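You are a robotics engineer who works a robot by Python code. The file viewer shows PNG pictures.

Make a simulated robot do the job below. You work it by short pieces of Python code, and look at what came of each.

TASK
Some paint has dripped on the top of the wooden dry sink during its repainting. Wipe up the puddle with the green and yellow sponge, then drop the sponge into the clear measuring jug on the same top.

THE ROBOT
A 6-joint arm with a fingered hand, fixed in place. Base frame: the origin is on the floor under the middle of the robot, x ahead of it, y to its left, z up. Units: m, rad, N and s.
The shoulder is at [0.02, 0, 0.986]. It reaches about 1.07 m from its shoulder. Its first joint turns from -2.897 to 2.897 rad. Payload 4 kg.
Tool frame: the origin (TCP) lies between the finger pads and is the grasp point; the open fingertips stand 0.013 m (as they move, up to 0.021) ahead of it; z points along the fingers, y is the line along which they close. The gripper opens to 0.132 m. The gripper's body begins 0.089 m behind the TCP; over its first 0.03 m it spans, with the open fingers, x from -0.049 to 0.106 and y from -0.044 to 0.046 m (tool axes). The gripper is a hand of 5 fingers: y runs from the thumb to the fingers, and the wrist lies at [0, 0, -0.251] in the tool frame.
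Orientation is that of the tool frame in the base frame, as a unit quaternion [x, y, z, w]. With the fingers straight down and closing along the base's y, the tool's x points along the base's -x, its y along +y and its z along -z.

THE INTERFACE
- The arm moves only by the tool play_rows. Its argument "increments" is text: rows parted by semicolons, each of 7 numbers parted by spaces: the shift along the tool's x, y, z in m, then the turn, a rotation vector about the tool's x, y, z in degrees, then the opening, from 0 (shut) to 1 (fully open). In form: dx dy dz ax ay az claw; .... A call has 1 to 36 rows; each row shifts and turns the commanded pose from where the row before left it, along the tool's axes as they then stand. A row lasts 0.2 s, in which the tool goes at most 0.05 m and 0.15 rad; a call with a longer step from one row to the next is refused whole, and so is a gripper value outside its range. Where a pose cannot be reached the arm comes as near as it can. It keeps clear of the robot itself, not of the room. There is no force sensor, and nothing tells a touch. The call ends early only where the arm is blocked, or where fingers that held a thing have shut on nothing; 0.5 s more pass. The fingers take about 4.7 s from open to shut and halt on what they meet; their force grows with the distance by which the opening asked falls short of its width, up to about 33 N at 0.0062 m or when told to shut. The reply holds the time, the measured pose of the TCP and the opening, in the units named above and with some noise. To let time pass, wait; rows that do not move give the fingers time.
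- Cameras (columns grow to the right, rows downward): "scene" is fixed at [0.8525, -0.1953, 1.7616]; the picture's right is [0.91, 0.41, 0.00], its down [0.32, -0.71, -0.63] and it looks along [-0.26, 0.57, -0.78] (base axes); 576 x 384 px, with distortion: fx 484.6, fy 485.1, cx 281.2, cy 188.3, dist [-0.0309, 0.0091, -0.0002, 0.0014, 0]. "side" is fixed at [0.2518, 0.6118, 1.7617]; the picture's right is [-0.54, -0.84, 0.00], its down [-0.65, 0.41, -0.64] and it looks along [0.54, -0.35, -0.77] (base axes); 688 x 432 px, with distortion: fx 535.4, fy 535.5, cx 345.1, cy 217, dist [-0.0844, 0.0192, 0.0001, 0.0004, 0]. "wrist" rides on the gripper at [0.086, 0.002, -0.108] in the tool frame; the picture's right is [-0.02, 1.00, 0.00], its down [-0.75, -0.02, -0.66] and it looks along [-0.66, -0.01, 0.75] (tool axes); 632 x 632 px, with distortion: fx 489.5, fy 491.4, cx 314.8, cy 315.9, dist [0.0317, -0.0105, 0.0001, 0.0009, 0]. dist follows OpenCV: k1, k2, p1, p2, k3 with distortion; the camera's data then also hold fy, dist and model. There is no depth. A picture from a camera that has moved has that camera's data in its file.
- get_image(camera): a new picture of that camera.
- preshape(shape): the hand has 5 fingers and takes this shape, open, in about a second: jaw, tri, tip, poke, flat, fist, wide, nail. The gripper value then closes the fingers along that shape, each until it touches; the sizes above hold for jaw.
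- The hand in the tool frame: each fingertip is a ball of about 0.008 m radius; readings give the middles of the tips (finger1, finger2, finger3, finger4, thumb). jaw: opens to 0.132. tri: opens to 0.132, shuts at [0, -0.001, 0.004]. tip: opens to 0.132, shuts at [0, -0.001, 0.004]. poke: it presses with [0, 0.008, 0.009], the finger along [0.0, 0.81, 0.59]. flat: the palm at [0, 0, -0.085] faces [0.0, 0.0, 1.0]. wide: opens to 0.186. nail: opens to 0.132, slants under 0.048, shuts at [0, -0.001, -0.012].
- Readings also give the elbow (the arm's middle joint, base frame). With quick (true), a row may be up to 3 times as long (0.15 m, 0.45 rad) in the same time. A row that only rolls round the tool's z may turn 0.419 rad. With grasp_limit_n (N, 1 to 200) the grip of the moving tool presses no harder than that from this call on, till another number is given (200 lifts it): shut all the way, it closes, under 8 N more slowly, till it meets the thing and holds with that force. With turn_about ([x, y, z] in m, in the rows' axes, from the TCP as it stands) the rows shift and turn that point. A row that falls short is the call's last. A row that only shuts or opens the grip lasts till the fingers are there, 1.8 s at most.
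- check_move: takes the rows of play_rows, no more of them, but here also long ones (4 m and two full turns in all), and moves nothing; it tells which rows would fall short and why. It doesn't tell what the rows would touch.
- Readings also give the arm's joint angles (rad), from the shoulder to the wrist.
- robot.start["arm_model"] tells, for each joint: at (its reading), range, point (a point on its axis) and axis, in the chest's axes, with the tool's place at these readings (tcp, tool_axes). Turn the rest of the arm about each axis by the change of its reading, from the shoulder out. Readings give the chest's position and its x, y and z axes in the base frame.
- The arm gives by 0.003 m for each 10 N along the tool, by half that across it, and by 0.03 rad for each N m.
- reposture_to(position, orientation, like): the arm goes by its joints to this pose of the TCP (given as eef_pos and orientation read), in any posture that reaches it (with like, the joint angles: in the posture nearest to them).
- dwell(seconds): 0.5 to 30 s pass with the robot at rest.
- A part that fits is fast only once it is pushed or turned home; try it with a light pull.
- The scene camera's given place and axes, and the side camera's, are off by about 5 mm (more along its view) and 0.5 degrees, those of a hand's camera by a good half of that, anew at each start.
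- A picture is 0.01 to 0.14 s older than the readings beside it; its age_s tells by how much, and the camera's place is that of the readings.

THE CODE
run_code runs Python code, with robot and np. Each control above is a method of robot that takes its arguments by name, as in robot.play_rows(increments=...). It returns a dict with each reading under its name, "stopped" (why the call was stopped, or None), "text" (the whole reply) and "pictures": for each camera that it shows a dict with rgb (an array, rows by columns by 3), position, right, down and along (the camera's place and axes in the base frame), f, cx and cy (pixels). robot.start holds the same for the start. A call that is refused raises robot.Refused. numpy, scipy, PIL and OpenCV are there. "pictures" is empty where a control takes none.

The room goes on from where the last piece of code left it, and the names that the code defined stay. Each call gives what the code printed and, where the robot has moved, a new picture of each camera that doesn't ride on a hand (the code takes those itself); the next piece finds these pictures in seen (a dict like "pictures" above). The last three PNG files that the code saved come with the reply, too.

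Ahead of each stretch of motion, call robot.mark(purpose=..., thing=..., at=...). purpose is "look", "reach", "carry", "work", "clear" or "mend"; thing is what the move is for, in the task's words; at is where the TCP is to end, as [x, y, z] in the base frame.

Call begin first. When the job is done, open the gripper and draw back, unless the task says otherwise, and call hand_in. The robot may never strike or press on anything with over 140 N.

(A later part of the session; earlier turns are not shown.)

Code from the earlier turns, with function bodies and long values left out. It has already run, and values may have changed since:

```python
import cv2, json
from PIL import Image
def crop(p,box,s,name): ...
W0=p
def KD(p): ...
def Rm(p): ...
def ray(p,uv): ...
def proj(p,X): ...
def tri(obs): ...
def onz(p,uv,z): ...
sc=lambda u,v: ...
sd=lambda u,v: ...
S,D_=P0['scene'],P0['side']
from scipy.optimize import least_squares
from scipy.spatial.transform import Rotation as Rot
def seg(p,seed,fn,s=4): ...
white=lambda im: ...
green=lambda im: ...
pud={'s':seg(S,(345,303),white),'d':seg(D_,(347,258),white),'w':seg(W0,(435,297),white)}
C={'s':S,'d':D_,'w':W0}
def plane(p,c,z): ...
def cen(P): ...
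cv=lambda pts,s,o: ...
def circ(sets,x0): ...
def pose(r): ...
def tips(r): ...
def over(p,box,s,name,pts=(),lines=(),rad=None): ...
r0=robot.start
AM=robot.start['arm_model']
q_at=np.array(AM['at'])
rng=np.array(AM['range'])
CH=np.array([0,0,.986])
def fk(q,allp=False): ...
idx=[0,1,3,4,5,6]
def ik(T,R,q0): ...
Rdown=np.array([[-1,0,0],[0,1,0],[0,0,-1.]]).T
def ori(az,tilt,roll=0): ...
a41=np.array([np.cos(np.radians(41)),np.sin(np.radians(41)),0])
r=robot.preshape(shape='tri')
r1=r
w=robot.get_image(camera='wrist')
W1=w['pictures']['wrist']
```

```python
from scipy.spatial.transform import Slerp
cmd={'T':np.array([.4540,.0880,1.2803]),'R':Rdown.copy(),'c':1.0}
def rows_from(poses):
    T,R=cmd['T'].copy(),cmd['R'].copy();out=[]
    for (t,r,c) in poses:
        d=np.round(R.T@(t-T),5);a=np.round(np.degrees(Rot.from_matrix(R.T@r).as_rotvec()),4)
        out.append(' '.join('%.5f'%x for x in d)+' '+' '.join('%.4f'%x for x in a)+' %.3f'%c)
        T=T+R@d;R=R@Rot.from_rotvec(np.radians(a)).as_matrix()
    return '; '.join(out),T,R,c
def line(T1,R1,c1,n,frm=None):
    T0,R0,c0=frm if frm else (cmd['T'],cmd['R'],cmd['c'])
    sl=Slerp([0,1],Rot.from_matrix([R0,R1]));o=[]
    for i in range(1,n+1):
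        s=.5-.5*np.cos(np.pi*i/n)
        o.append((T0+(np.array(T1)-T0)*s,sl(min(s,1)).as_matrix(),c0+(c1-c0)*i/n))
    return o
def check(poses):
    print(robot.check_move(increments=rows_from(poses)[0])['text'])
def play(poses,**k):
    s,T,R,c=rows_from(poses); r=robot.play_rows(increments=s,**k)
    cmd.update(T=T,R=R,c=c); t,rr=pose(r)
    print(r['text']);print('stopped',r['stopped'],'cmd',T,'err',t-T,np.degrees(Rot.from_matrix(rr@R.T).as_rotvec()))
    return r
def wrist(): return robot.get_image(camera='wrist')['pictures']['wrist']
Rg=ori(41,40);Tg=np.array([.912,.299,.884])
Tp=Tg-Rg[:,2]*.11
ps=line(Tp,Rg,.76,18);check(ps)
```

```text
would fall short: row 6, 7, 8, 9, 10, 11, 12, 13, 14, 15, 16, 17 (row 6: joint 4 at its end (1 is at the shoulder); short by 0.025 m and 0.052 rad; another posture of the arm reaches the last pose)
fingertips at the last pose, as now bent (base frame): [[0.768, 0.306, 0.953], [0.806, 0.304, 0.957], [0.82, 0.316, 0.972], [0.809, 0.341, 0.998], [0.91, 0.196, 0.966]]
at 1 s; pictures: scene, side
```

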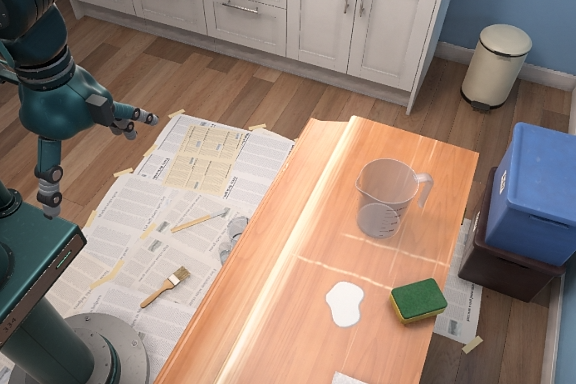

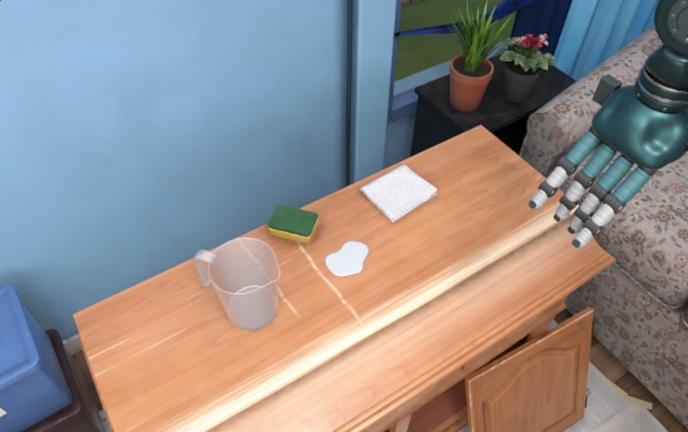

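```python
qp,e=ik(Tp,Rg,[-.2,1,0,.8,-.4,.6,-1.7]);print(qp,e)
q0=q_at.copy()
def jline(q0,q1,T1,R1,c1,n):
    o=[];t0,r0=fk(q0);dT=cmd['T']-t0
    for i in range(1,n+1):
        s=.5-.5*np.cos(np.pi*i/n);t,r=fk(q0+(q1-q0)*s)
        r=Rot.from_matrix(r).as_matrix()
        o.append((t+dT*(1-s),r,cmd['c']+(c1-cmd['c'])*i/n))
    o[-1]=(np.array(T1),R1,c1);return o
ps=jline(q0,qp,Tp,Rg,.76,20)
prev=cmd['T']
for t,r,c in ps: print(t,round(np.linalg.norm(t-prev),3),r[:,2]);prev=t
check(ps)
check(ps+line(Tg,Rg,.76,6,ps[-1]))
check(ps+line(Tg+a41*.008,Rg,.76,6,ps[-1]))
```

```text
[-0.1544  0.9176  0.      0.9672 -0.426   0.5952 -1.7705] 2.1243095485909023e-09
[0.4574 0.0887 1.2788] 0.004 [ 0.0047  0.     -1.    ]
[0.4676 0.0908 1.2743] 0.011 [ 0.0167  0.0014 -0.9999]
[0.484  0.0943 1.2667] 0.018 [ 0.0364  0.0044 -0.9993]
[0.5062 0.0993 1.2562] 0.025 [ 0.063   0.0098 -0.998 ]
[0.5333 0.1059 1.2426] 0.031 [ 0.0954  0.0185 -0.9953]
[0.5641 0.1141 1.2261] 0.036 [ 0.1325  0.0316 -0.9907]
[0.5976 0.1239 1.207 ] 0.04 [ 0.1728  0.0499 -0.9837]
[0.6324 0.1352 1.1854] 0.042 [ 0.2146  0.0738 -0.9739]
[0.6671 0.1478 1.1619] 0.044 [ 0.2564  0.1034 -0.961 ]
[0.7007 0.1613 1.137 ] 0.044 [ 0.2965  0.1379 -0.945 ]
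[0.732  0.1753 1.1114] 0.043 [ 0.3339  0.1762 -0.926 ]
[0.7603 0.1892 1.086 ] 0.041 [ 0.3675  0.2167 -0.9044]
[0.785  0.2027 1.0616] 0.037 [ 0.3968  0.2574 -0.8811]
[0.8059 0.2152 1.0388] 0.033 [ 0.4215  0.2966 -0.8569]
[0.823  0.2262 1.0184] 0.029 [ 0.4419  0.3325 -0.8332]
[0.8364 0.2356 1.0009] 0.024 [ 0.4579  0.3634 -0.8113]
[0.8464 0.243  0.9869] 0.019 [ 0.4701  0.3885 -0.7925]
[0.8533 0.2483 0.9766] 0.013 [ 0.4785  0.4068 -0.7782]
[0.8573 0.2515 0.9704] 0.008 [ 0.4835  0.418  -0.7691]
[0.8586 0.2526 0.9683] 0.003 [ 0.4851  0.4217 -0.766 ]
every row is in reach
fingertips at the last pose, as now bent (base frame): [[0.768, 0.306, 0.953], [0.806, 0.304, 0.956], [0.82, 0.316, 0.972], [0.809, 0.341, 0.998], [0.91, 0.196, 0.966]]
every row is in reach
fingertips at the last pose, as now bent (base frame): [[0.822, 0.352, 0.869], [0.859, 0.351, 0.872], [0.873, 0.363, 0.888], [0.862, 0.388, 0.914], [0.964, 0.243, 0.882]]
every row is in reach
fingertips at the last pose, as now bent (base frame): [[0.828, 0.358, 0.869], [0.865, 0.356, 0.872], [0.879, 0.368, 0.887], [0.868, 0.393, 0.914], [0.97, 0.248, 0.881]]
at 1 s; pictures: scene, side
```

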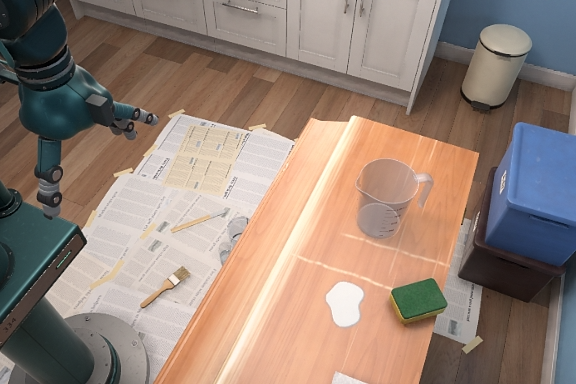

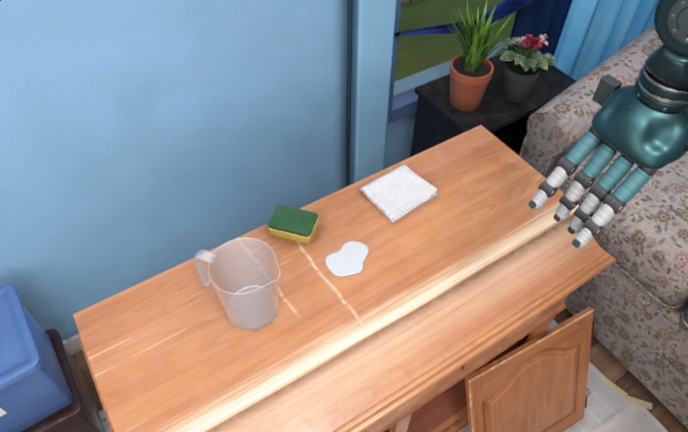

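```python
robot.mark(purpose="reach",thing="green and yellow sponge",at=Tp.tolist())
r2=play(ps)
W2=wrist();print({k:v for k,v in W2.items() if k!='rgb'})
def box(c,az,L,Wd,z):
    a=np.array([np.cos(np.radians(az)),np.sin(np.radians(az))]);n=np.array([-a[1],a[0]])
    return [np.r_[np.array(c)+a*i*L/2+n*j*Wd/2,z] for i,j in((1,1),(1,-1),(-1,-1),(-1,1))]
over(W2,(0,0,632,632),2,'w.png',tips(r2),[box([.925,.31],41,.095,.066,z) for z in(.856,.886)],rad=.008)
```

```text
time_s: 5.2
eef_pos: [0.8589, 0.2528, 0.9694]
orientation: [-0.33, 0.88, 0.119, 0.321]
grip_width: 0.0995
shape: tri
fingertips: [[0.0347, 0.1032, -0.0119], [0.0122, 0.0579, 0.0056], [-0.0122, 0.0584, 0.0058], [-0.035, 0.1015, -0.0123], [0.0008, -0.0599, 0.0024]]
joint angles: [-0.155, 0.916, 0.0, 0.967, -0.421, 0.597, -1.773]
elbow: [0.4018, 0.0591, 1.2285]
joints allow a turn about the tool's z of: [4.712, -1.222]
chest position: [0.0002, 0.0002, 0.9858]
chest axes: [[1.0, 0.0, 0.0], [0.0, 1.0, 0.0], [0.0, 0.0, 1.0]]
stopped None cmd [0.8586 0.2526 0.9683] err [0.0003 0.0002 0.0011] [-0.0853 -0.1131  0.0617]
{'position': array([0.7552, 0.1656, 0.9965]), 'right': array([-0.6428,  0.766 ,  0.0104]), 'down': array([0.1235, 0.0902, 0.9882]), 'along': array([ 0.756 ,  0.6365, -0.1526]), 'f': 489.5, 'cx': 314.8, 'cy': 315.9, 'fy': 491.4, 'dist': array([ 0.0317, -0.0105,  0.0001,  0.0009,  0.    ]), 'model': 'radial', 'age_s': 0.081}
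at 5 s; pictures: scene, side, w.png
```

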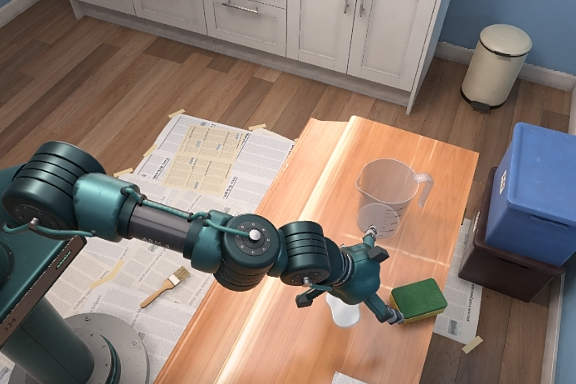

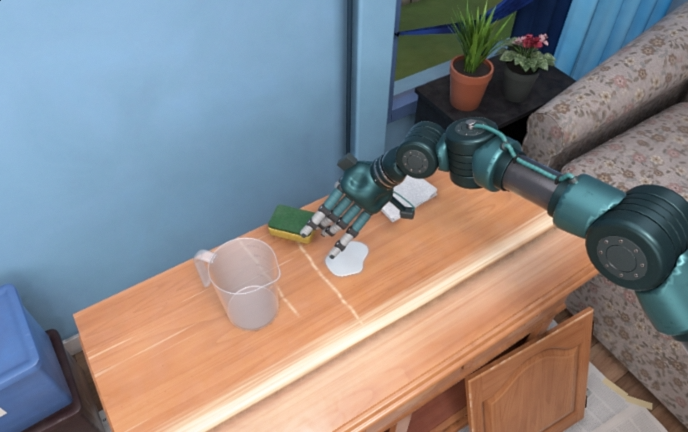

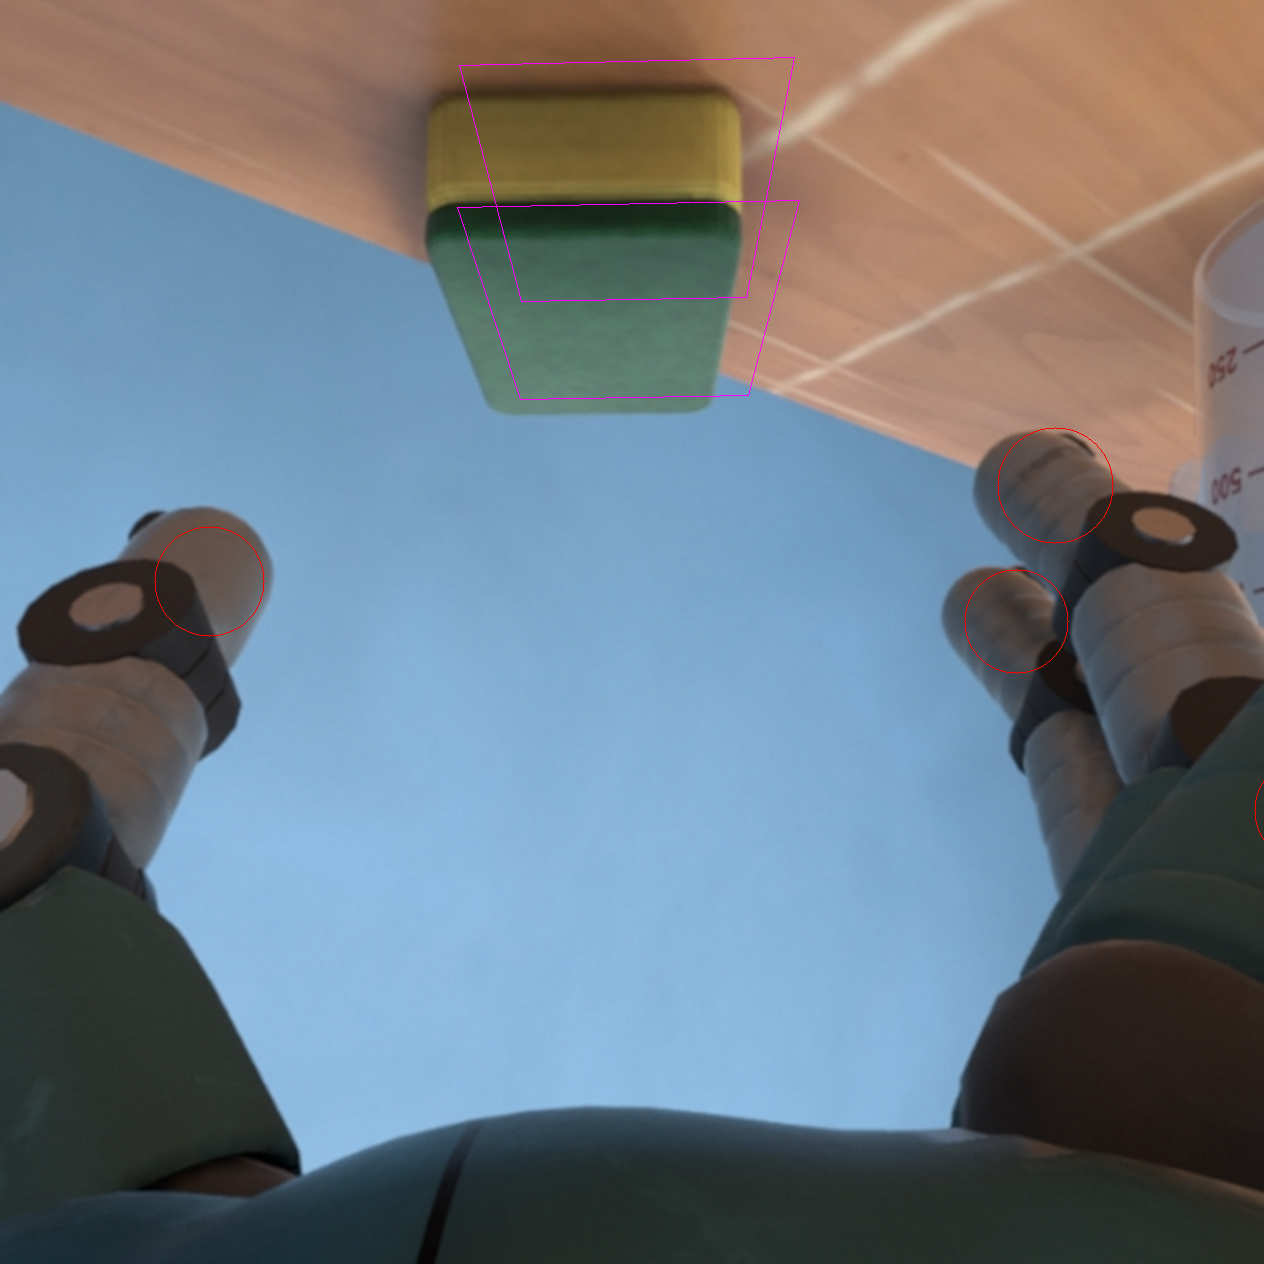

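```python
S2,D2=seen['scene'],seen['side']
def spm(im):
    h=cv2.cvtColor(np.clip(im,0,255).astype(np.uint8),cv2.COLOR_RGB2HSV_FULL).astype(float);H=h[...,0]*360/256
    return (H>36)&(H<178)&(h[...,1]>35)
sil={'s':seg(S,(418,298),spm),'d':seg(D_,(294,220),spm),'w0':seg(W0,(462,375),spm),'w2':seg(W2,(295,150),spm)}
def show(p,c,box,s):
    im=np.array(Image.fromarray(p['rgb']).crop(box).resize(((box[2]-box[0])*s,(box[3]-box[1])*s),Image.BICUBIC))
    cv2.polylines(im,[np.round((c+.5-box[:2])*s-.5).astype(np.int32)],True,(255,0,0),1);return im
ims=[show(S,sil['s'],(380,262,460,342),6),show(D_,sil['d'],(255,185,335,265),6),show(W0,sil['w0'],(420,330,500,410),6),show(W2,sil['w2'],(175,10,415,250),2)]
Image.fromarray(np.vstack([np.hstack(ims[:2]),np.hstack(ims[2:])])).save('w.png')
over(S2,(340,215,430,335),8,'a.png',tips(r2),rad=.008)
over(D2,(290,195,380,275),10,'b.png',tips(r2),rad=.008)
```

```text
at 5 s; pictures: w.png, a.png, b.png
```

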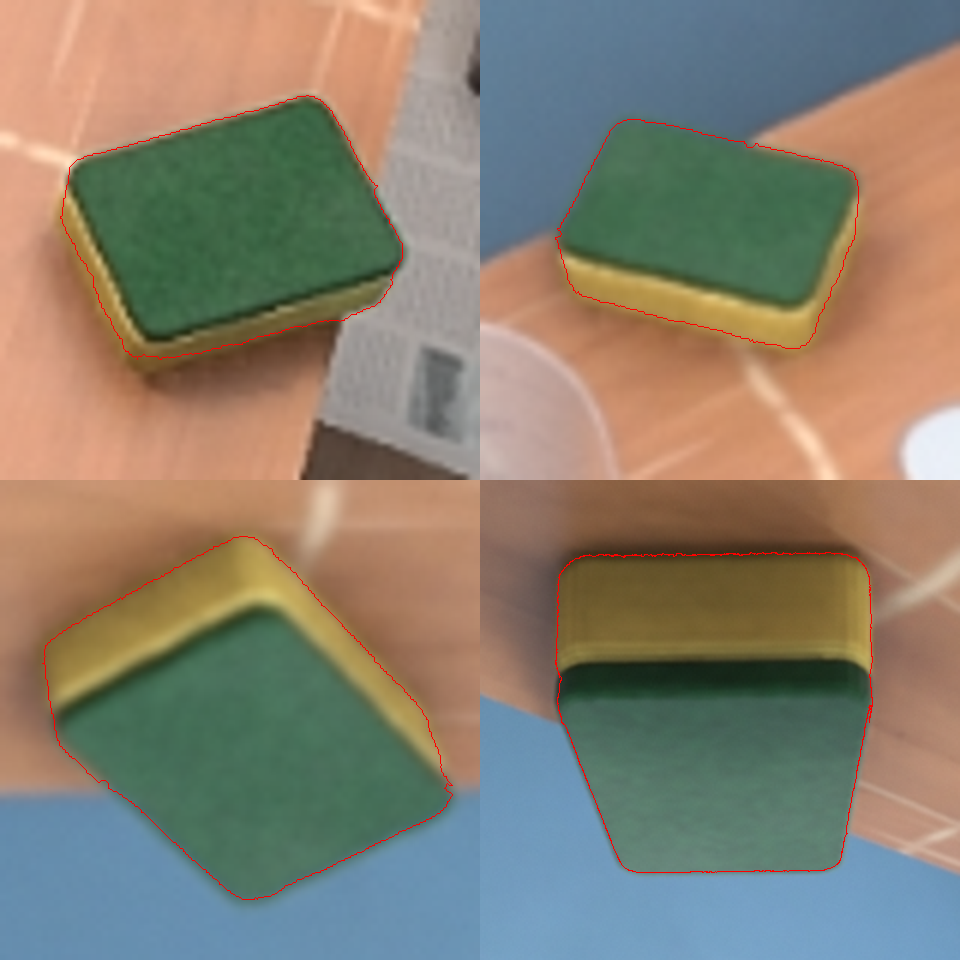

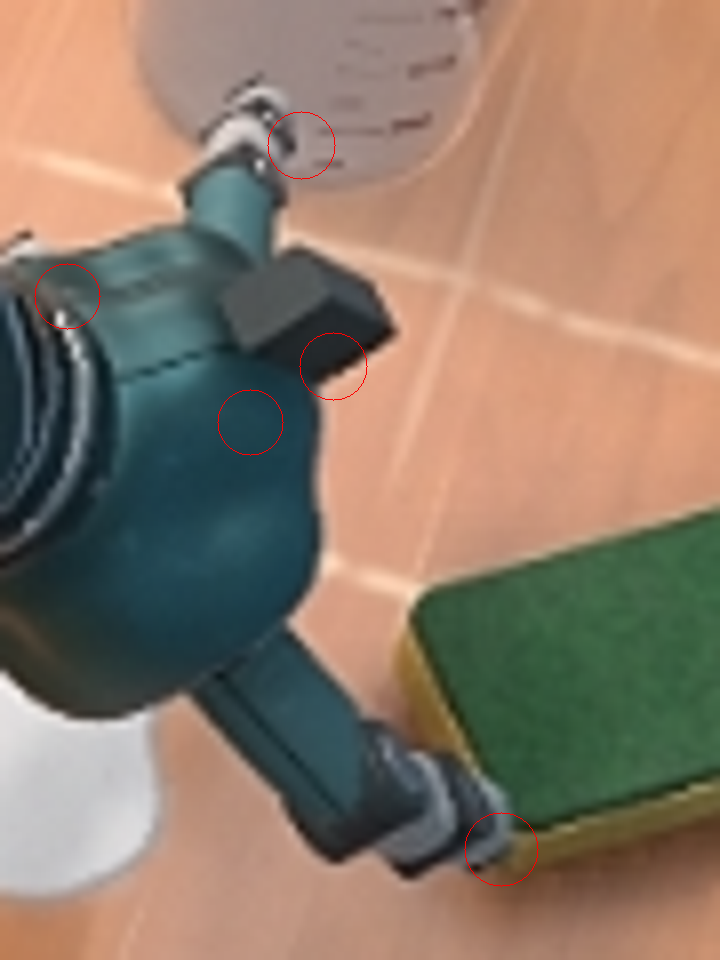

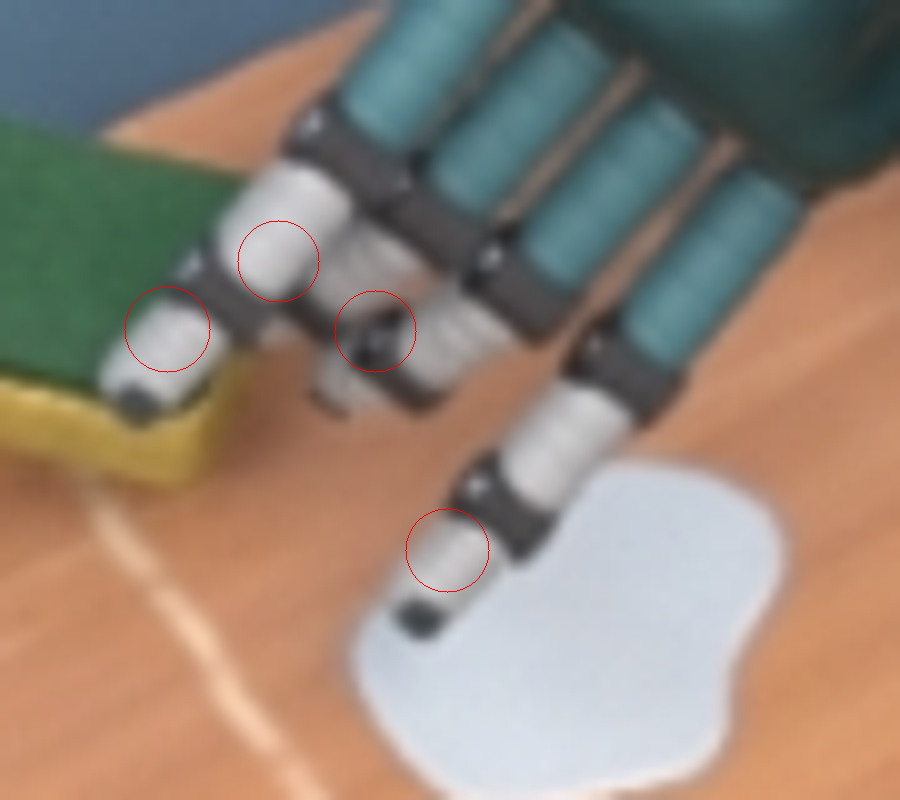

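```python
from scipy.spatial import ConvexHull
def adj(p,x):
    R=Rm(p);q=dict(p);q['position']=np.array(p['position'])+R.T@x[:3]
    R2=Rot.from_rotvec(x[3:6]).as_matrix()@R;q['right'],q['down'],q['along']=R2;return q
def rbox(cx,cy,az,L,Wd,rc,z0,H,re=.0015):
    o=[]
    for z,ins in((z0,re),(z0+re*.3,re*.3),(z0+re,0),(z0+H-re,0),(z0+H-re*.3,re*.3),(z0+H,re)):
        for k,(i,j) in enumerate(((1,1),(-1,1),(-1,-1),(1,-1))):
            th=np.linspace(k*np.pi/2,(k+1)*np.pi/2,6)
            o.append(np.c_[i*(L/2-rc)+(rc-ins)*np.cos(th),j*(Wd/2-rc)+(rc-ins)*np.sin(th),np.full(6,z)])
    o=np.vstack(o);return o@Rot.from_euler('z',az).as_matrix().T+[cx,cy,0]
def sdist(p,M,c):
    E=ConvexHull(proj(p,M)).equations;return (c@E[:,:2].T+E[:,2]).max(1)
t0,t1,t2=tips(r0),tips(r1),tips(r2)
oS=(np.vstack([t0,t2[[0,3,4]]]),np.array(cv([(505,212),(583,238),(665,268),(750,298),(197,718)],6,(20,90))+cv([(28,272),(262,120),(468,822)],8,(340,215))))
oD=(np.vstack([t0[:4],t2[[0,1,3]]]),np.array(cv([(640,715),(508,598),(378,490),(252,380)],9,(520,160))+cv([(430,588),(355,372),(146,370)],10,(290,195))))
oW1=(t1[[1,2,4]],np.array(cv([(1150,488),(1097,618),(95,575)],2,(0,0))))
oW2=(t2[[1,2,4]],np.array(cv([(1035,490),(995,620),(207,572)],2,(0,0))))
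pc={k:proj(C[k],[*cen(plane(C[k],pud[k],.856))[0],.856])[0] for k in C}
sub=lambda c,n:c[np.linspace(0,len(c)-1,n,endpoint=False).astype(int)]
clD=[sd(*u) for u in [(722,157),(898,58),(1030,158),(850,283)]];clW=cv([(681,752),(511,759),(488,660),(675,637)],2,(0,0))
extra=[]
def res(x):
    s,d=adj(S,x[0:6]),adj(D_,x[6:12]);he=x[12:18]
    w0=adj(W0,he+np.r_[x[18:24]]);w2=adj(W2,he+np.r_[x[24:30]])
    sp=x[30:38];M=rbox(*sp);z=sp[6];P=np.r_[x[38:40],z+.001];X=np.r_[x[40:42],z]
    sg=np.array([.004,.004,.008,.007,.007,.007]);pn=np.array([.0005]*3+[.0015]*3)
    r=[x[0:6]/sg,x[6:12]/sg,he/(sg*.6),x[18:24]/pn,x[24:30]/pn]
    r+=[sdist(s,M,sub(sil['s'],40))/1.2,sdist(d,M,sub(sil['d'],40))/1.,sdist(w0,M,sub(sil['w0'],40))/1.,sdist(w2,M,sub(sil['w2'],60))/1.2]
    r+=[(proj(s,oS[0])-oS[1]).ravel()/1.2,(proj(d,oD[0])-oD[1]).ravel()/1.2,(proj(adj(W1,he),oW1[0])-oW1[1]).ravel()/5,(proj(adj(W2,he),oW2[0])-oW2[1]).ravel()/5]
    r+=[(proj(c,P)[0]-pc[k])/.4 for c,k in((s,'s'),(d,'d'),(w0,'w'))]
    r+=[(proj(s,X)[0]-sc(487,548))/.7,(proj(w2,X)[0]-[537,124])/2]
    for k in range(4):
        Y=np.r_[x[45+2*k:47+2*k],x[44]];r+=[(proj(d,Y)[0]-clD[k])/1.2,(proj(w0,Y)[0]-clW[k])/1.2]
    for c,uv,sgm in((d,(74,314),.003),(d,(481,125),.003),(s,(478,152),.003),(s,(429.8,341),.0015),(w0,(100,386),.002),(w0,(420,382.2),.002),(w2,(0,50),.001),(w2,(480,231.5),.0015)):
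        Q=onz(c,uv,z);r.append([(Q[0]-x[42]-x[43]*Q[1])/sgm])
    for k,(p_,c_) in enumerate(extra):
        e=x[53+6*k:59+6*k];r+=[e/pn,sdist(adj(p_,he+e),M,c_)/1.3]
    return np.concatenate(r)
x0=np.r_[np.zeros(30),.93,.305,np.radians(41),.095,.066,.008,.858,.031,.8,.252,.85,.41,.968,0,.866,.94,.13,.95,0,.844,-.015,.823,.125]
def solve(x0):
    s=least_squares(res,x0,loss='soft_l1',x_scale=.001,diff_step=None);x=s.x
    sdv=np.sqrt(np.diag(np.linalg.inv(s.jac.T@s.jac)))
    print(s.cost,len(s.fun));print('S',x[:6],'\nD',x[6:12],'\nhe',x[12:18],'\nsponge',x[30:38],np.degrees(x[32]),'\nsd',sdv[30:38],'\npud',x[38:40],'edge',x[42:44],'cloth',x[44:53]);return x
X=solve(x0)
```

```text
24.67074831133507 286
S [ 0.0014  0.0023  0.0023  0.0045 -0.0083 -0.0045] 
D [-0.0009 -0.0015  0.0038 -0.0057 -0.0046  0.0036] 
he [ 0.0018  0.0002 -0.0012 -0.004  -0.0015  0.0016] 
sponge [0.931  0.3057 0.7069 0.0925 0.0639 0.0063 0.8585 0.0308] 40.50174948552123 
sd [0.0011 0.001  0.0052 0.0009 0.0004 0.001  0.0013 0.0006] 
pud [0.7998 0.25  ] edge [ 0.9742 -0.0004] cloth [ 0.866   0.9476  0.1218  0.9555 -0.0131  0.8481 -0.0212  0.8285  0.1158]
at 5 s; pictures: none, as the robot has not moved
```

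```python
def uv(az): return np.array([np.cos(np.radians(az)),np.sin(np.radians(az)),0])
az=40.5;a=uv(az);n=uv(az+90)
Rg=Rot.from_rotvec(a*np.radians(3)).as_matrix()@ori(az,41)
zt=X[36]
Tg=np.r_[X[30:32],zt+.0225]-a*(.010+.003)+n*.001
print(Tg,ik(Tg,Rg,qp))
ft=np.array([[.0347,.102,-.011],[.0122,.04,.0056],[-.0122,.04,.0056],[0,-.042,.0027],[.106,0,-.089]])
print((Tg+ft@Rg.T)[:,2]-zt)
T3=Tg-Rg[:,2]*.004
ps=line(T3,Rg,.70,8);check(ps)
robot.mark(purpose="reach",thing="green and yellow sponge",at=Tg.tolist())
r3=play(ps);W3=wrist()
he=X[12:18]
over(adj(W3,he),(0,0,632,632),2,'w.png',tips(r3),[box(X[30:32],az,X[33],X[34],z) for z in(zt,zt+X[37])],rad=.008)
```

```text
[0.9205 0.298  0.881 ] (array([-0.1765,  1.3492,  0.    ,  0.2728, -0.5522,  0.8056, -1.538 ]), np.float64(0.0019125953788107586))
[0.0134 0.0124 0.0284 0.0183 0.0201]
every row is in reach
fingertips at the last pose, as now bent (base frame): [[0.826, 0.352, 0.875], [0.877, 0.337, 0.875], [0.891, 0.348, 0.891], [0.868, 0.384, 0.921], [0.959, 0.252, 0.878]]
time_s: 7.5
eef_pos: [0.9171, 0.2949, 0.8832]
orientation: [-0.316, 0.882, 0.143, 0.321]
grip_width: 0.0931
shape: tri
fingertips: [[0.0347, 0.1032, -0.0119], [0.0121, 0.0539, 0.0061], [-0.0115, 0.0538, 0.0062], [-0.035, 0.1015, -0.0123], [0.0008, -0.0555, 0.0028]]
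joint angles: [-0.173, 1.328, 0.0, 0.309, -0.552, 0.799, -1.548]
elbow: [0.4634, 0.076, 1.0567]
joints allow a turn about the tool's z of: [0.0, 0.0]
chest position: [0.0002, 0.0002, 0.9858]
chest axes: [[1.0, 0.0, 0.0], [0.0, 1.0, 0.0], [0.0, 0.0, 1.0]]
stopped None cmd [0.9186 0.2962 0.884 ] err [-0.0015 -0.0013 -0.0008] [-0.1058 -0.1428 -0.021 ]
at 7 s; pictures: scene, side, w.png
```

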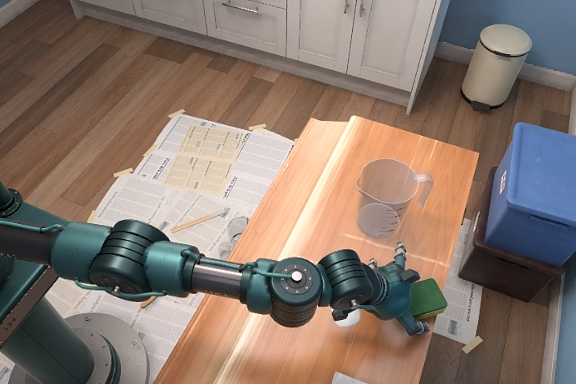

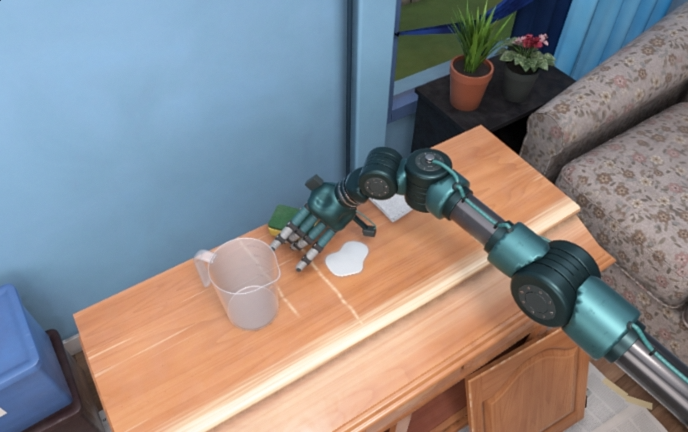

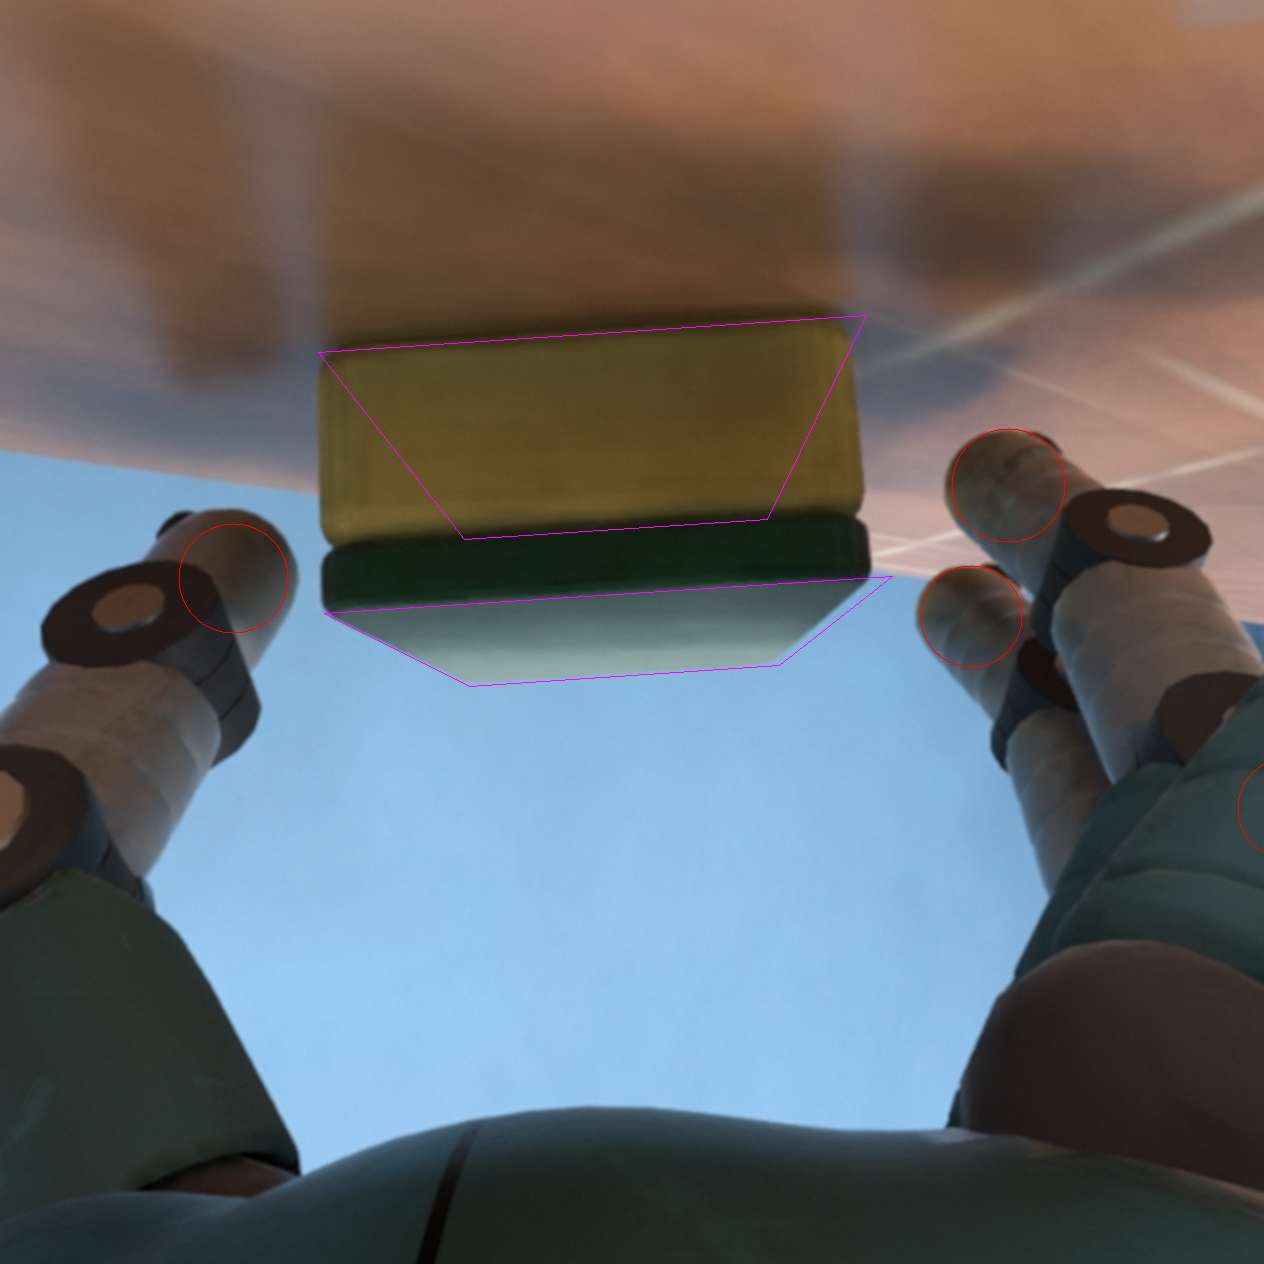

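```python
Tg=np.array([.9172,.2939,.8806])
robot.mark(purpose="reach",thing="green and yellow sponge",at=Tg.tolist())
ps=line(Tg,Rg,.62,2)+[(Tg,Rg,0.0)]
r4=play(ps,grasp_limit_n=22);W4=wrist()
print(tips(r4)[:,2]-zt)
over(adj(W4,he),(0,0,632,632),2,'w.png',tips(r4),[box(X[30:32],az,X[33],X[34],z) for z in(zt,zt+X[37])],rad=.008)
```

```text
time_s: 13.0
eef_pos: [0.9172, 0.2925, 0.8812]
orientation: [-0.318, 0.881, 0.144, 0.319]
grip_width: 0.0243
shape: tri
fingertips: [[0.0349, 0.091, -0.0029], [0.0115, 0.0016, 0.0029], [-0.0121, 0.0009, 0.0035], [-0.0352, 0.0908, -0.003], [-0.0006, -0.0363, 0.0027]]
joint angles: [-0.173, 1.314, 0.0, 0.346, -0.541, 0.78, -1.566]
elbow: [0.4604, 0.0756, 1.0622]
joints allow a turn about the tool's z of: [4.538, -1.396]
chest position: [0.0002, 0.0002, 0.9858]
chest axes: [[1.0, 0.0, 0.0], [0.0, 1.0, 0.0], [0.0, 0.0, 1.0]]
stopped None cmd [0.9172 0.2939 0.8806] err [ 0.     -0.0014  0.0006] [-0.1339  0.0256  0.2869]
[0.0067 0.0131 0.028  0.0526 0.0192]
at 13 s; pictures: scene, side, w.png
```

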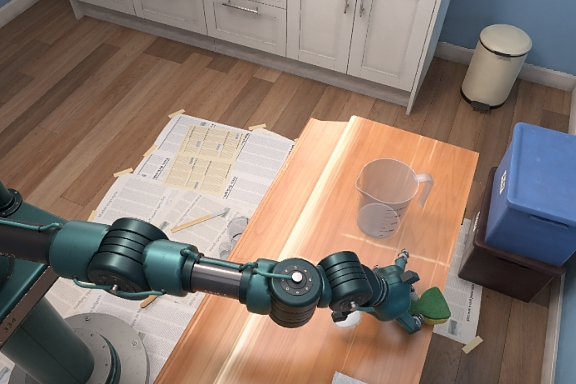

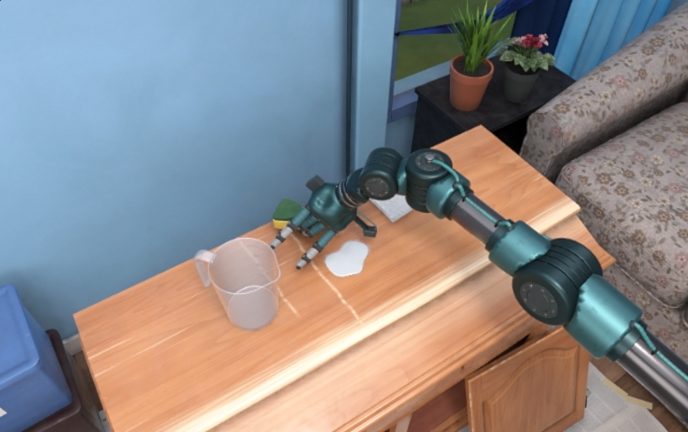

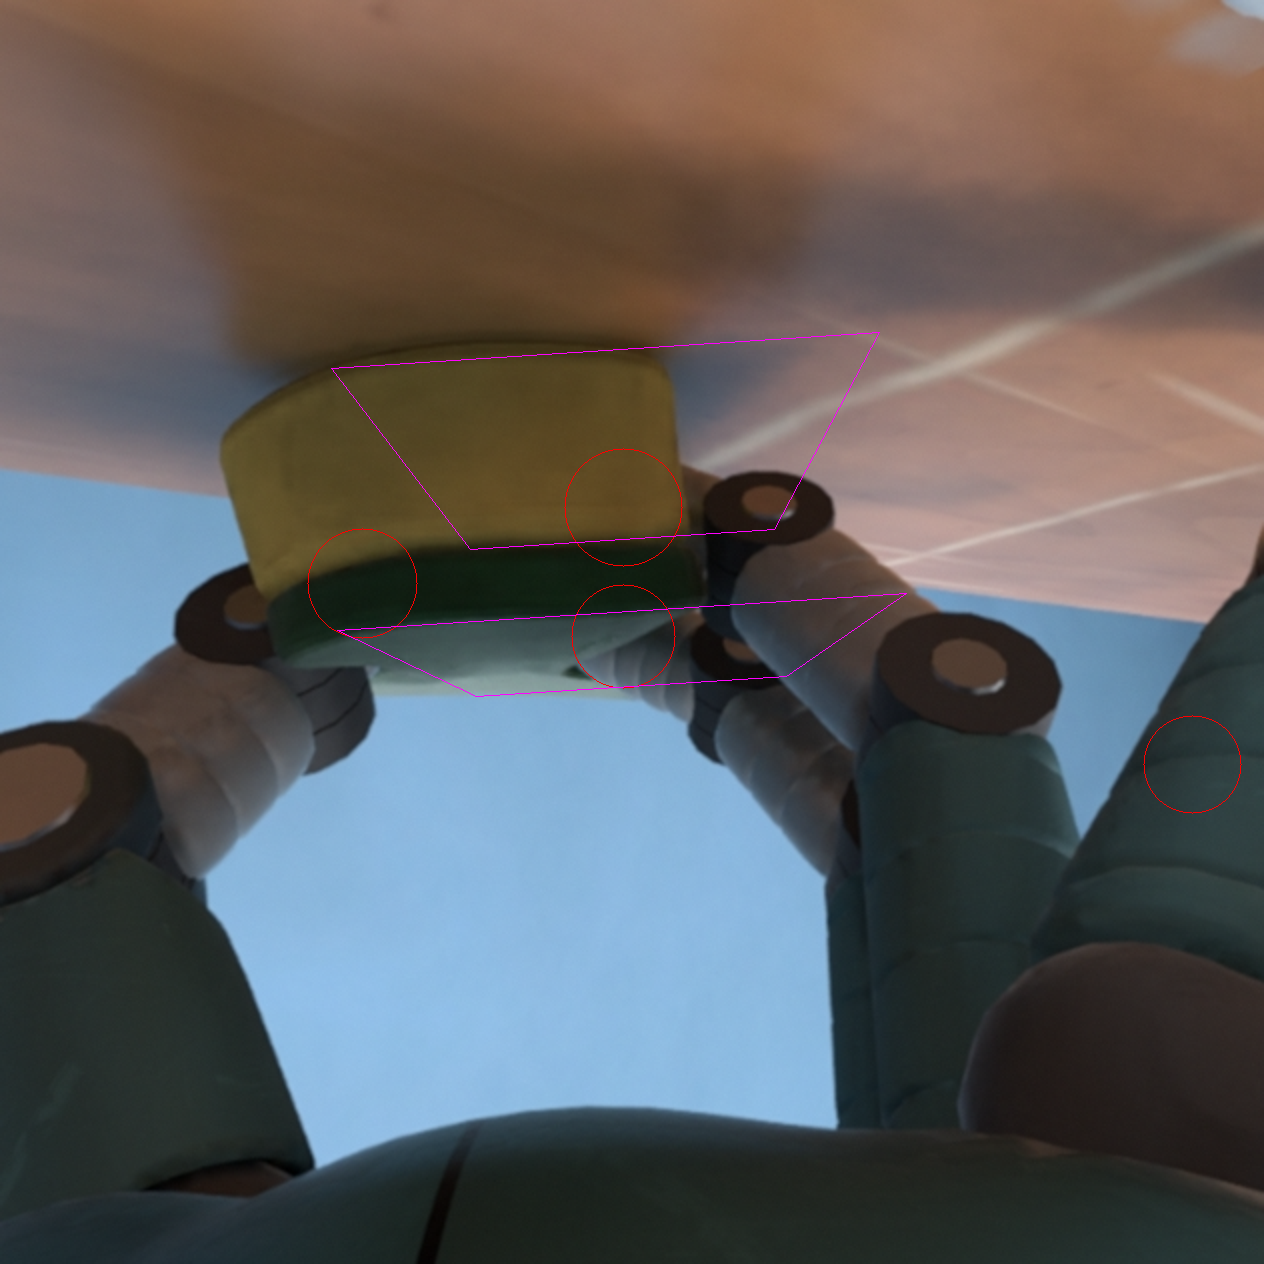

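```python
crop(seen['scene'],(370,240,470,345),9,'a.png');crop(seen['side'],(260,180,360,280),9,'b.png')
```

```text
at 13 s; pictures: a.png, b.png
```

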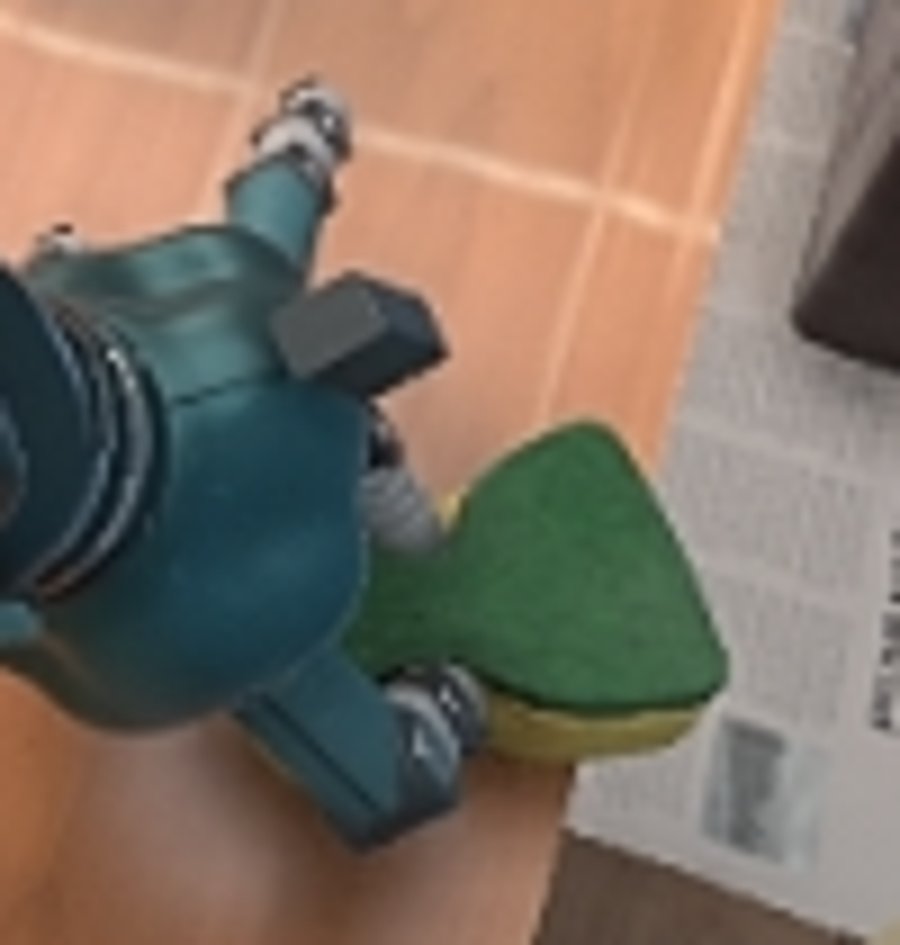

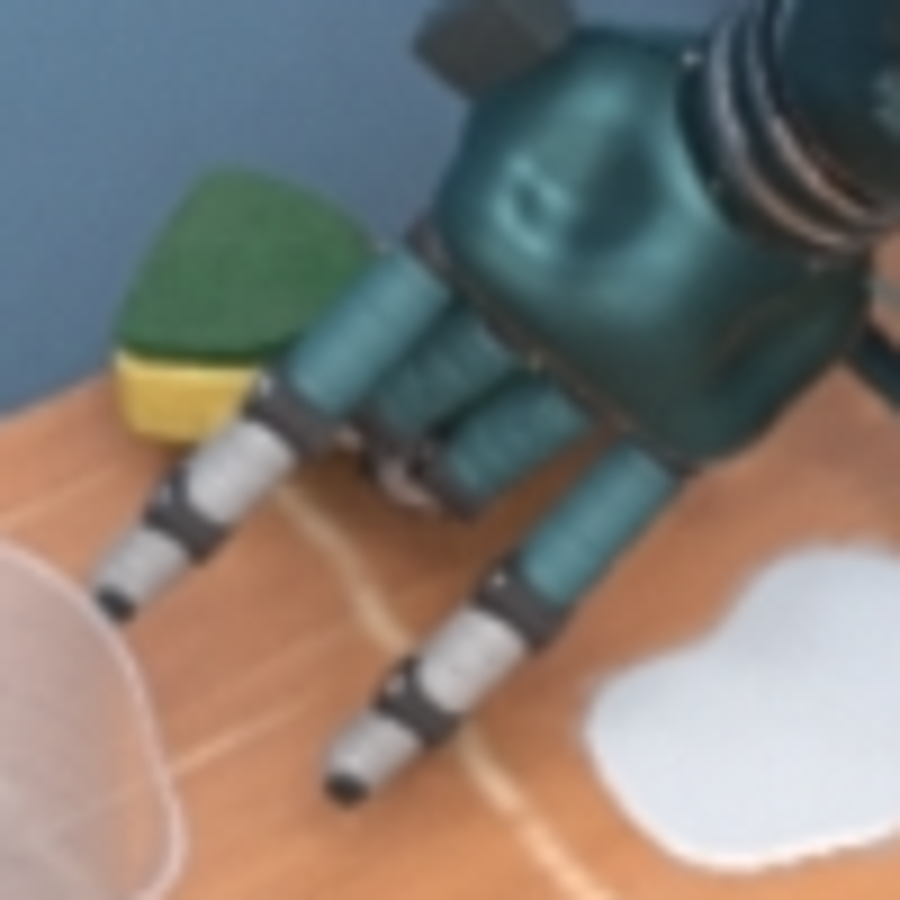

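```python
robot.mark(purpose="reach",thing="green and yellow sponge",at=Tg.tolist())
r5=play([(Tg,Rg,0.33)]);W5=wrist()
print(tips(r5)[:,2]-zt)
over(adj(W5,he),(0,0,632,632),2,'w.png',tips(r5),[box(X[30:32],az,X[33],X[34],z) for z in(zt,zt+X[37])],rad=.008)
crop(robot.get_image(camera='scene')['pictures']['scene'],(370,240,470,345),9,'a.png')
```

```text
time_s: 14.9
eef_pos: [0.9169, 0.2927, 0.8813]
orientation: [-0.316, 0.882, 0.143, 0.319]
grip_width: 0.0339
shape: tri
fingertips: [[0.0349, 0.0889, -0.0031], [0.0123, 0.0243, 0.0055], [-0.012, 0.0233, 0.0055], [-0.0356, 0.0901, -0.0023], [-0.0003, -0.0243, 0.0017]]
joint angles: [-0.173, 1.314, 0.0, 0.347, -0.543, 0.78, -1.564]
elbow: [0.4604, 0.0756, 1.0622]
joints allow a turn about the tool's z of: [4.538, -1.396]
chest position: [0.0002, 0.0002, 0.9858]
chest axes: [[1.0, 0.0, 0.0], [0.0, 1.0, 0.0], [0.0, 0.0, 1.0]]
stopped None cmd [0.9172 0.2939 0.8806] err [-0.0003 -0.0012  0.0007] [-0.1781  0.0591  0.012 ]
[0.0069 0.0119 0.0277 0.0524 0.0205]
at 16 s; pictures: scene, side, w.png, a.png
```

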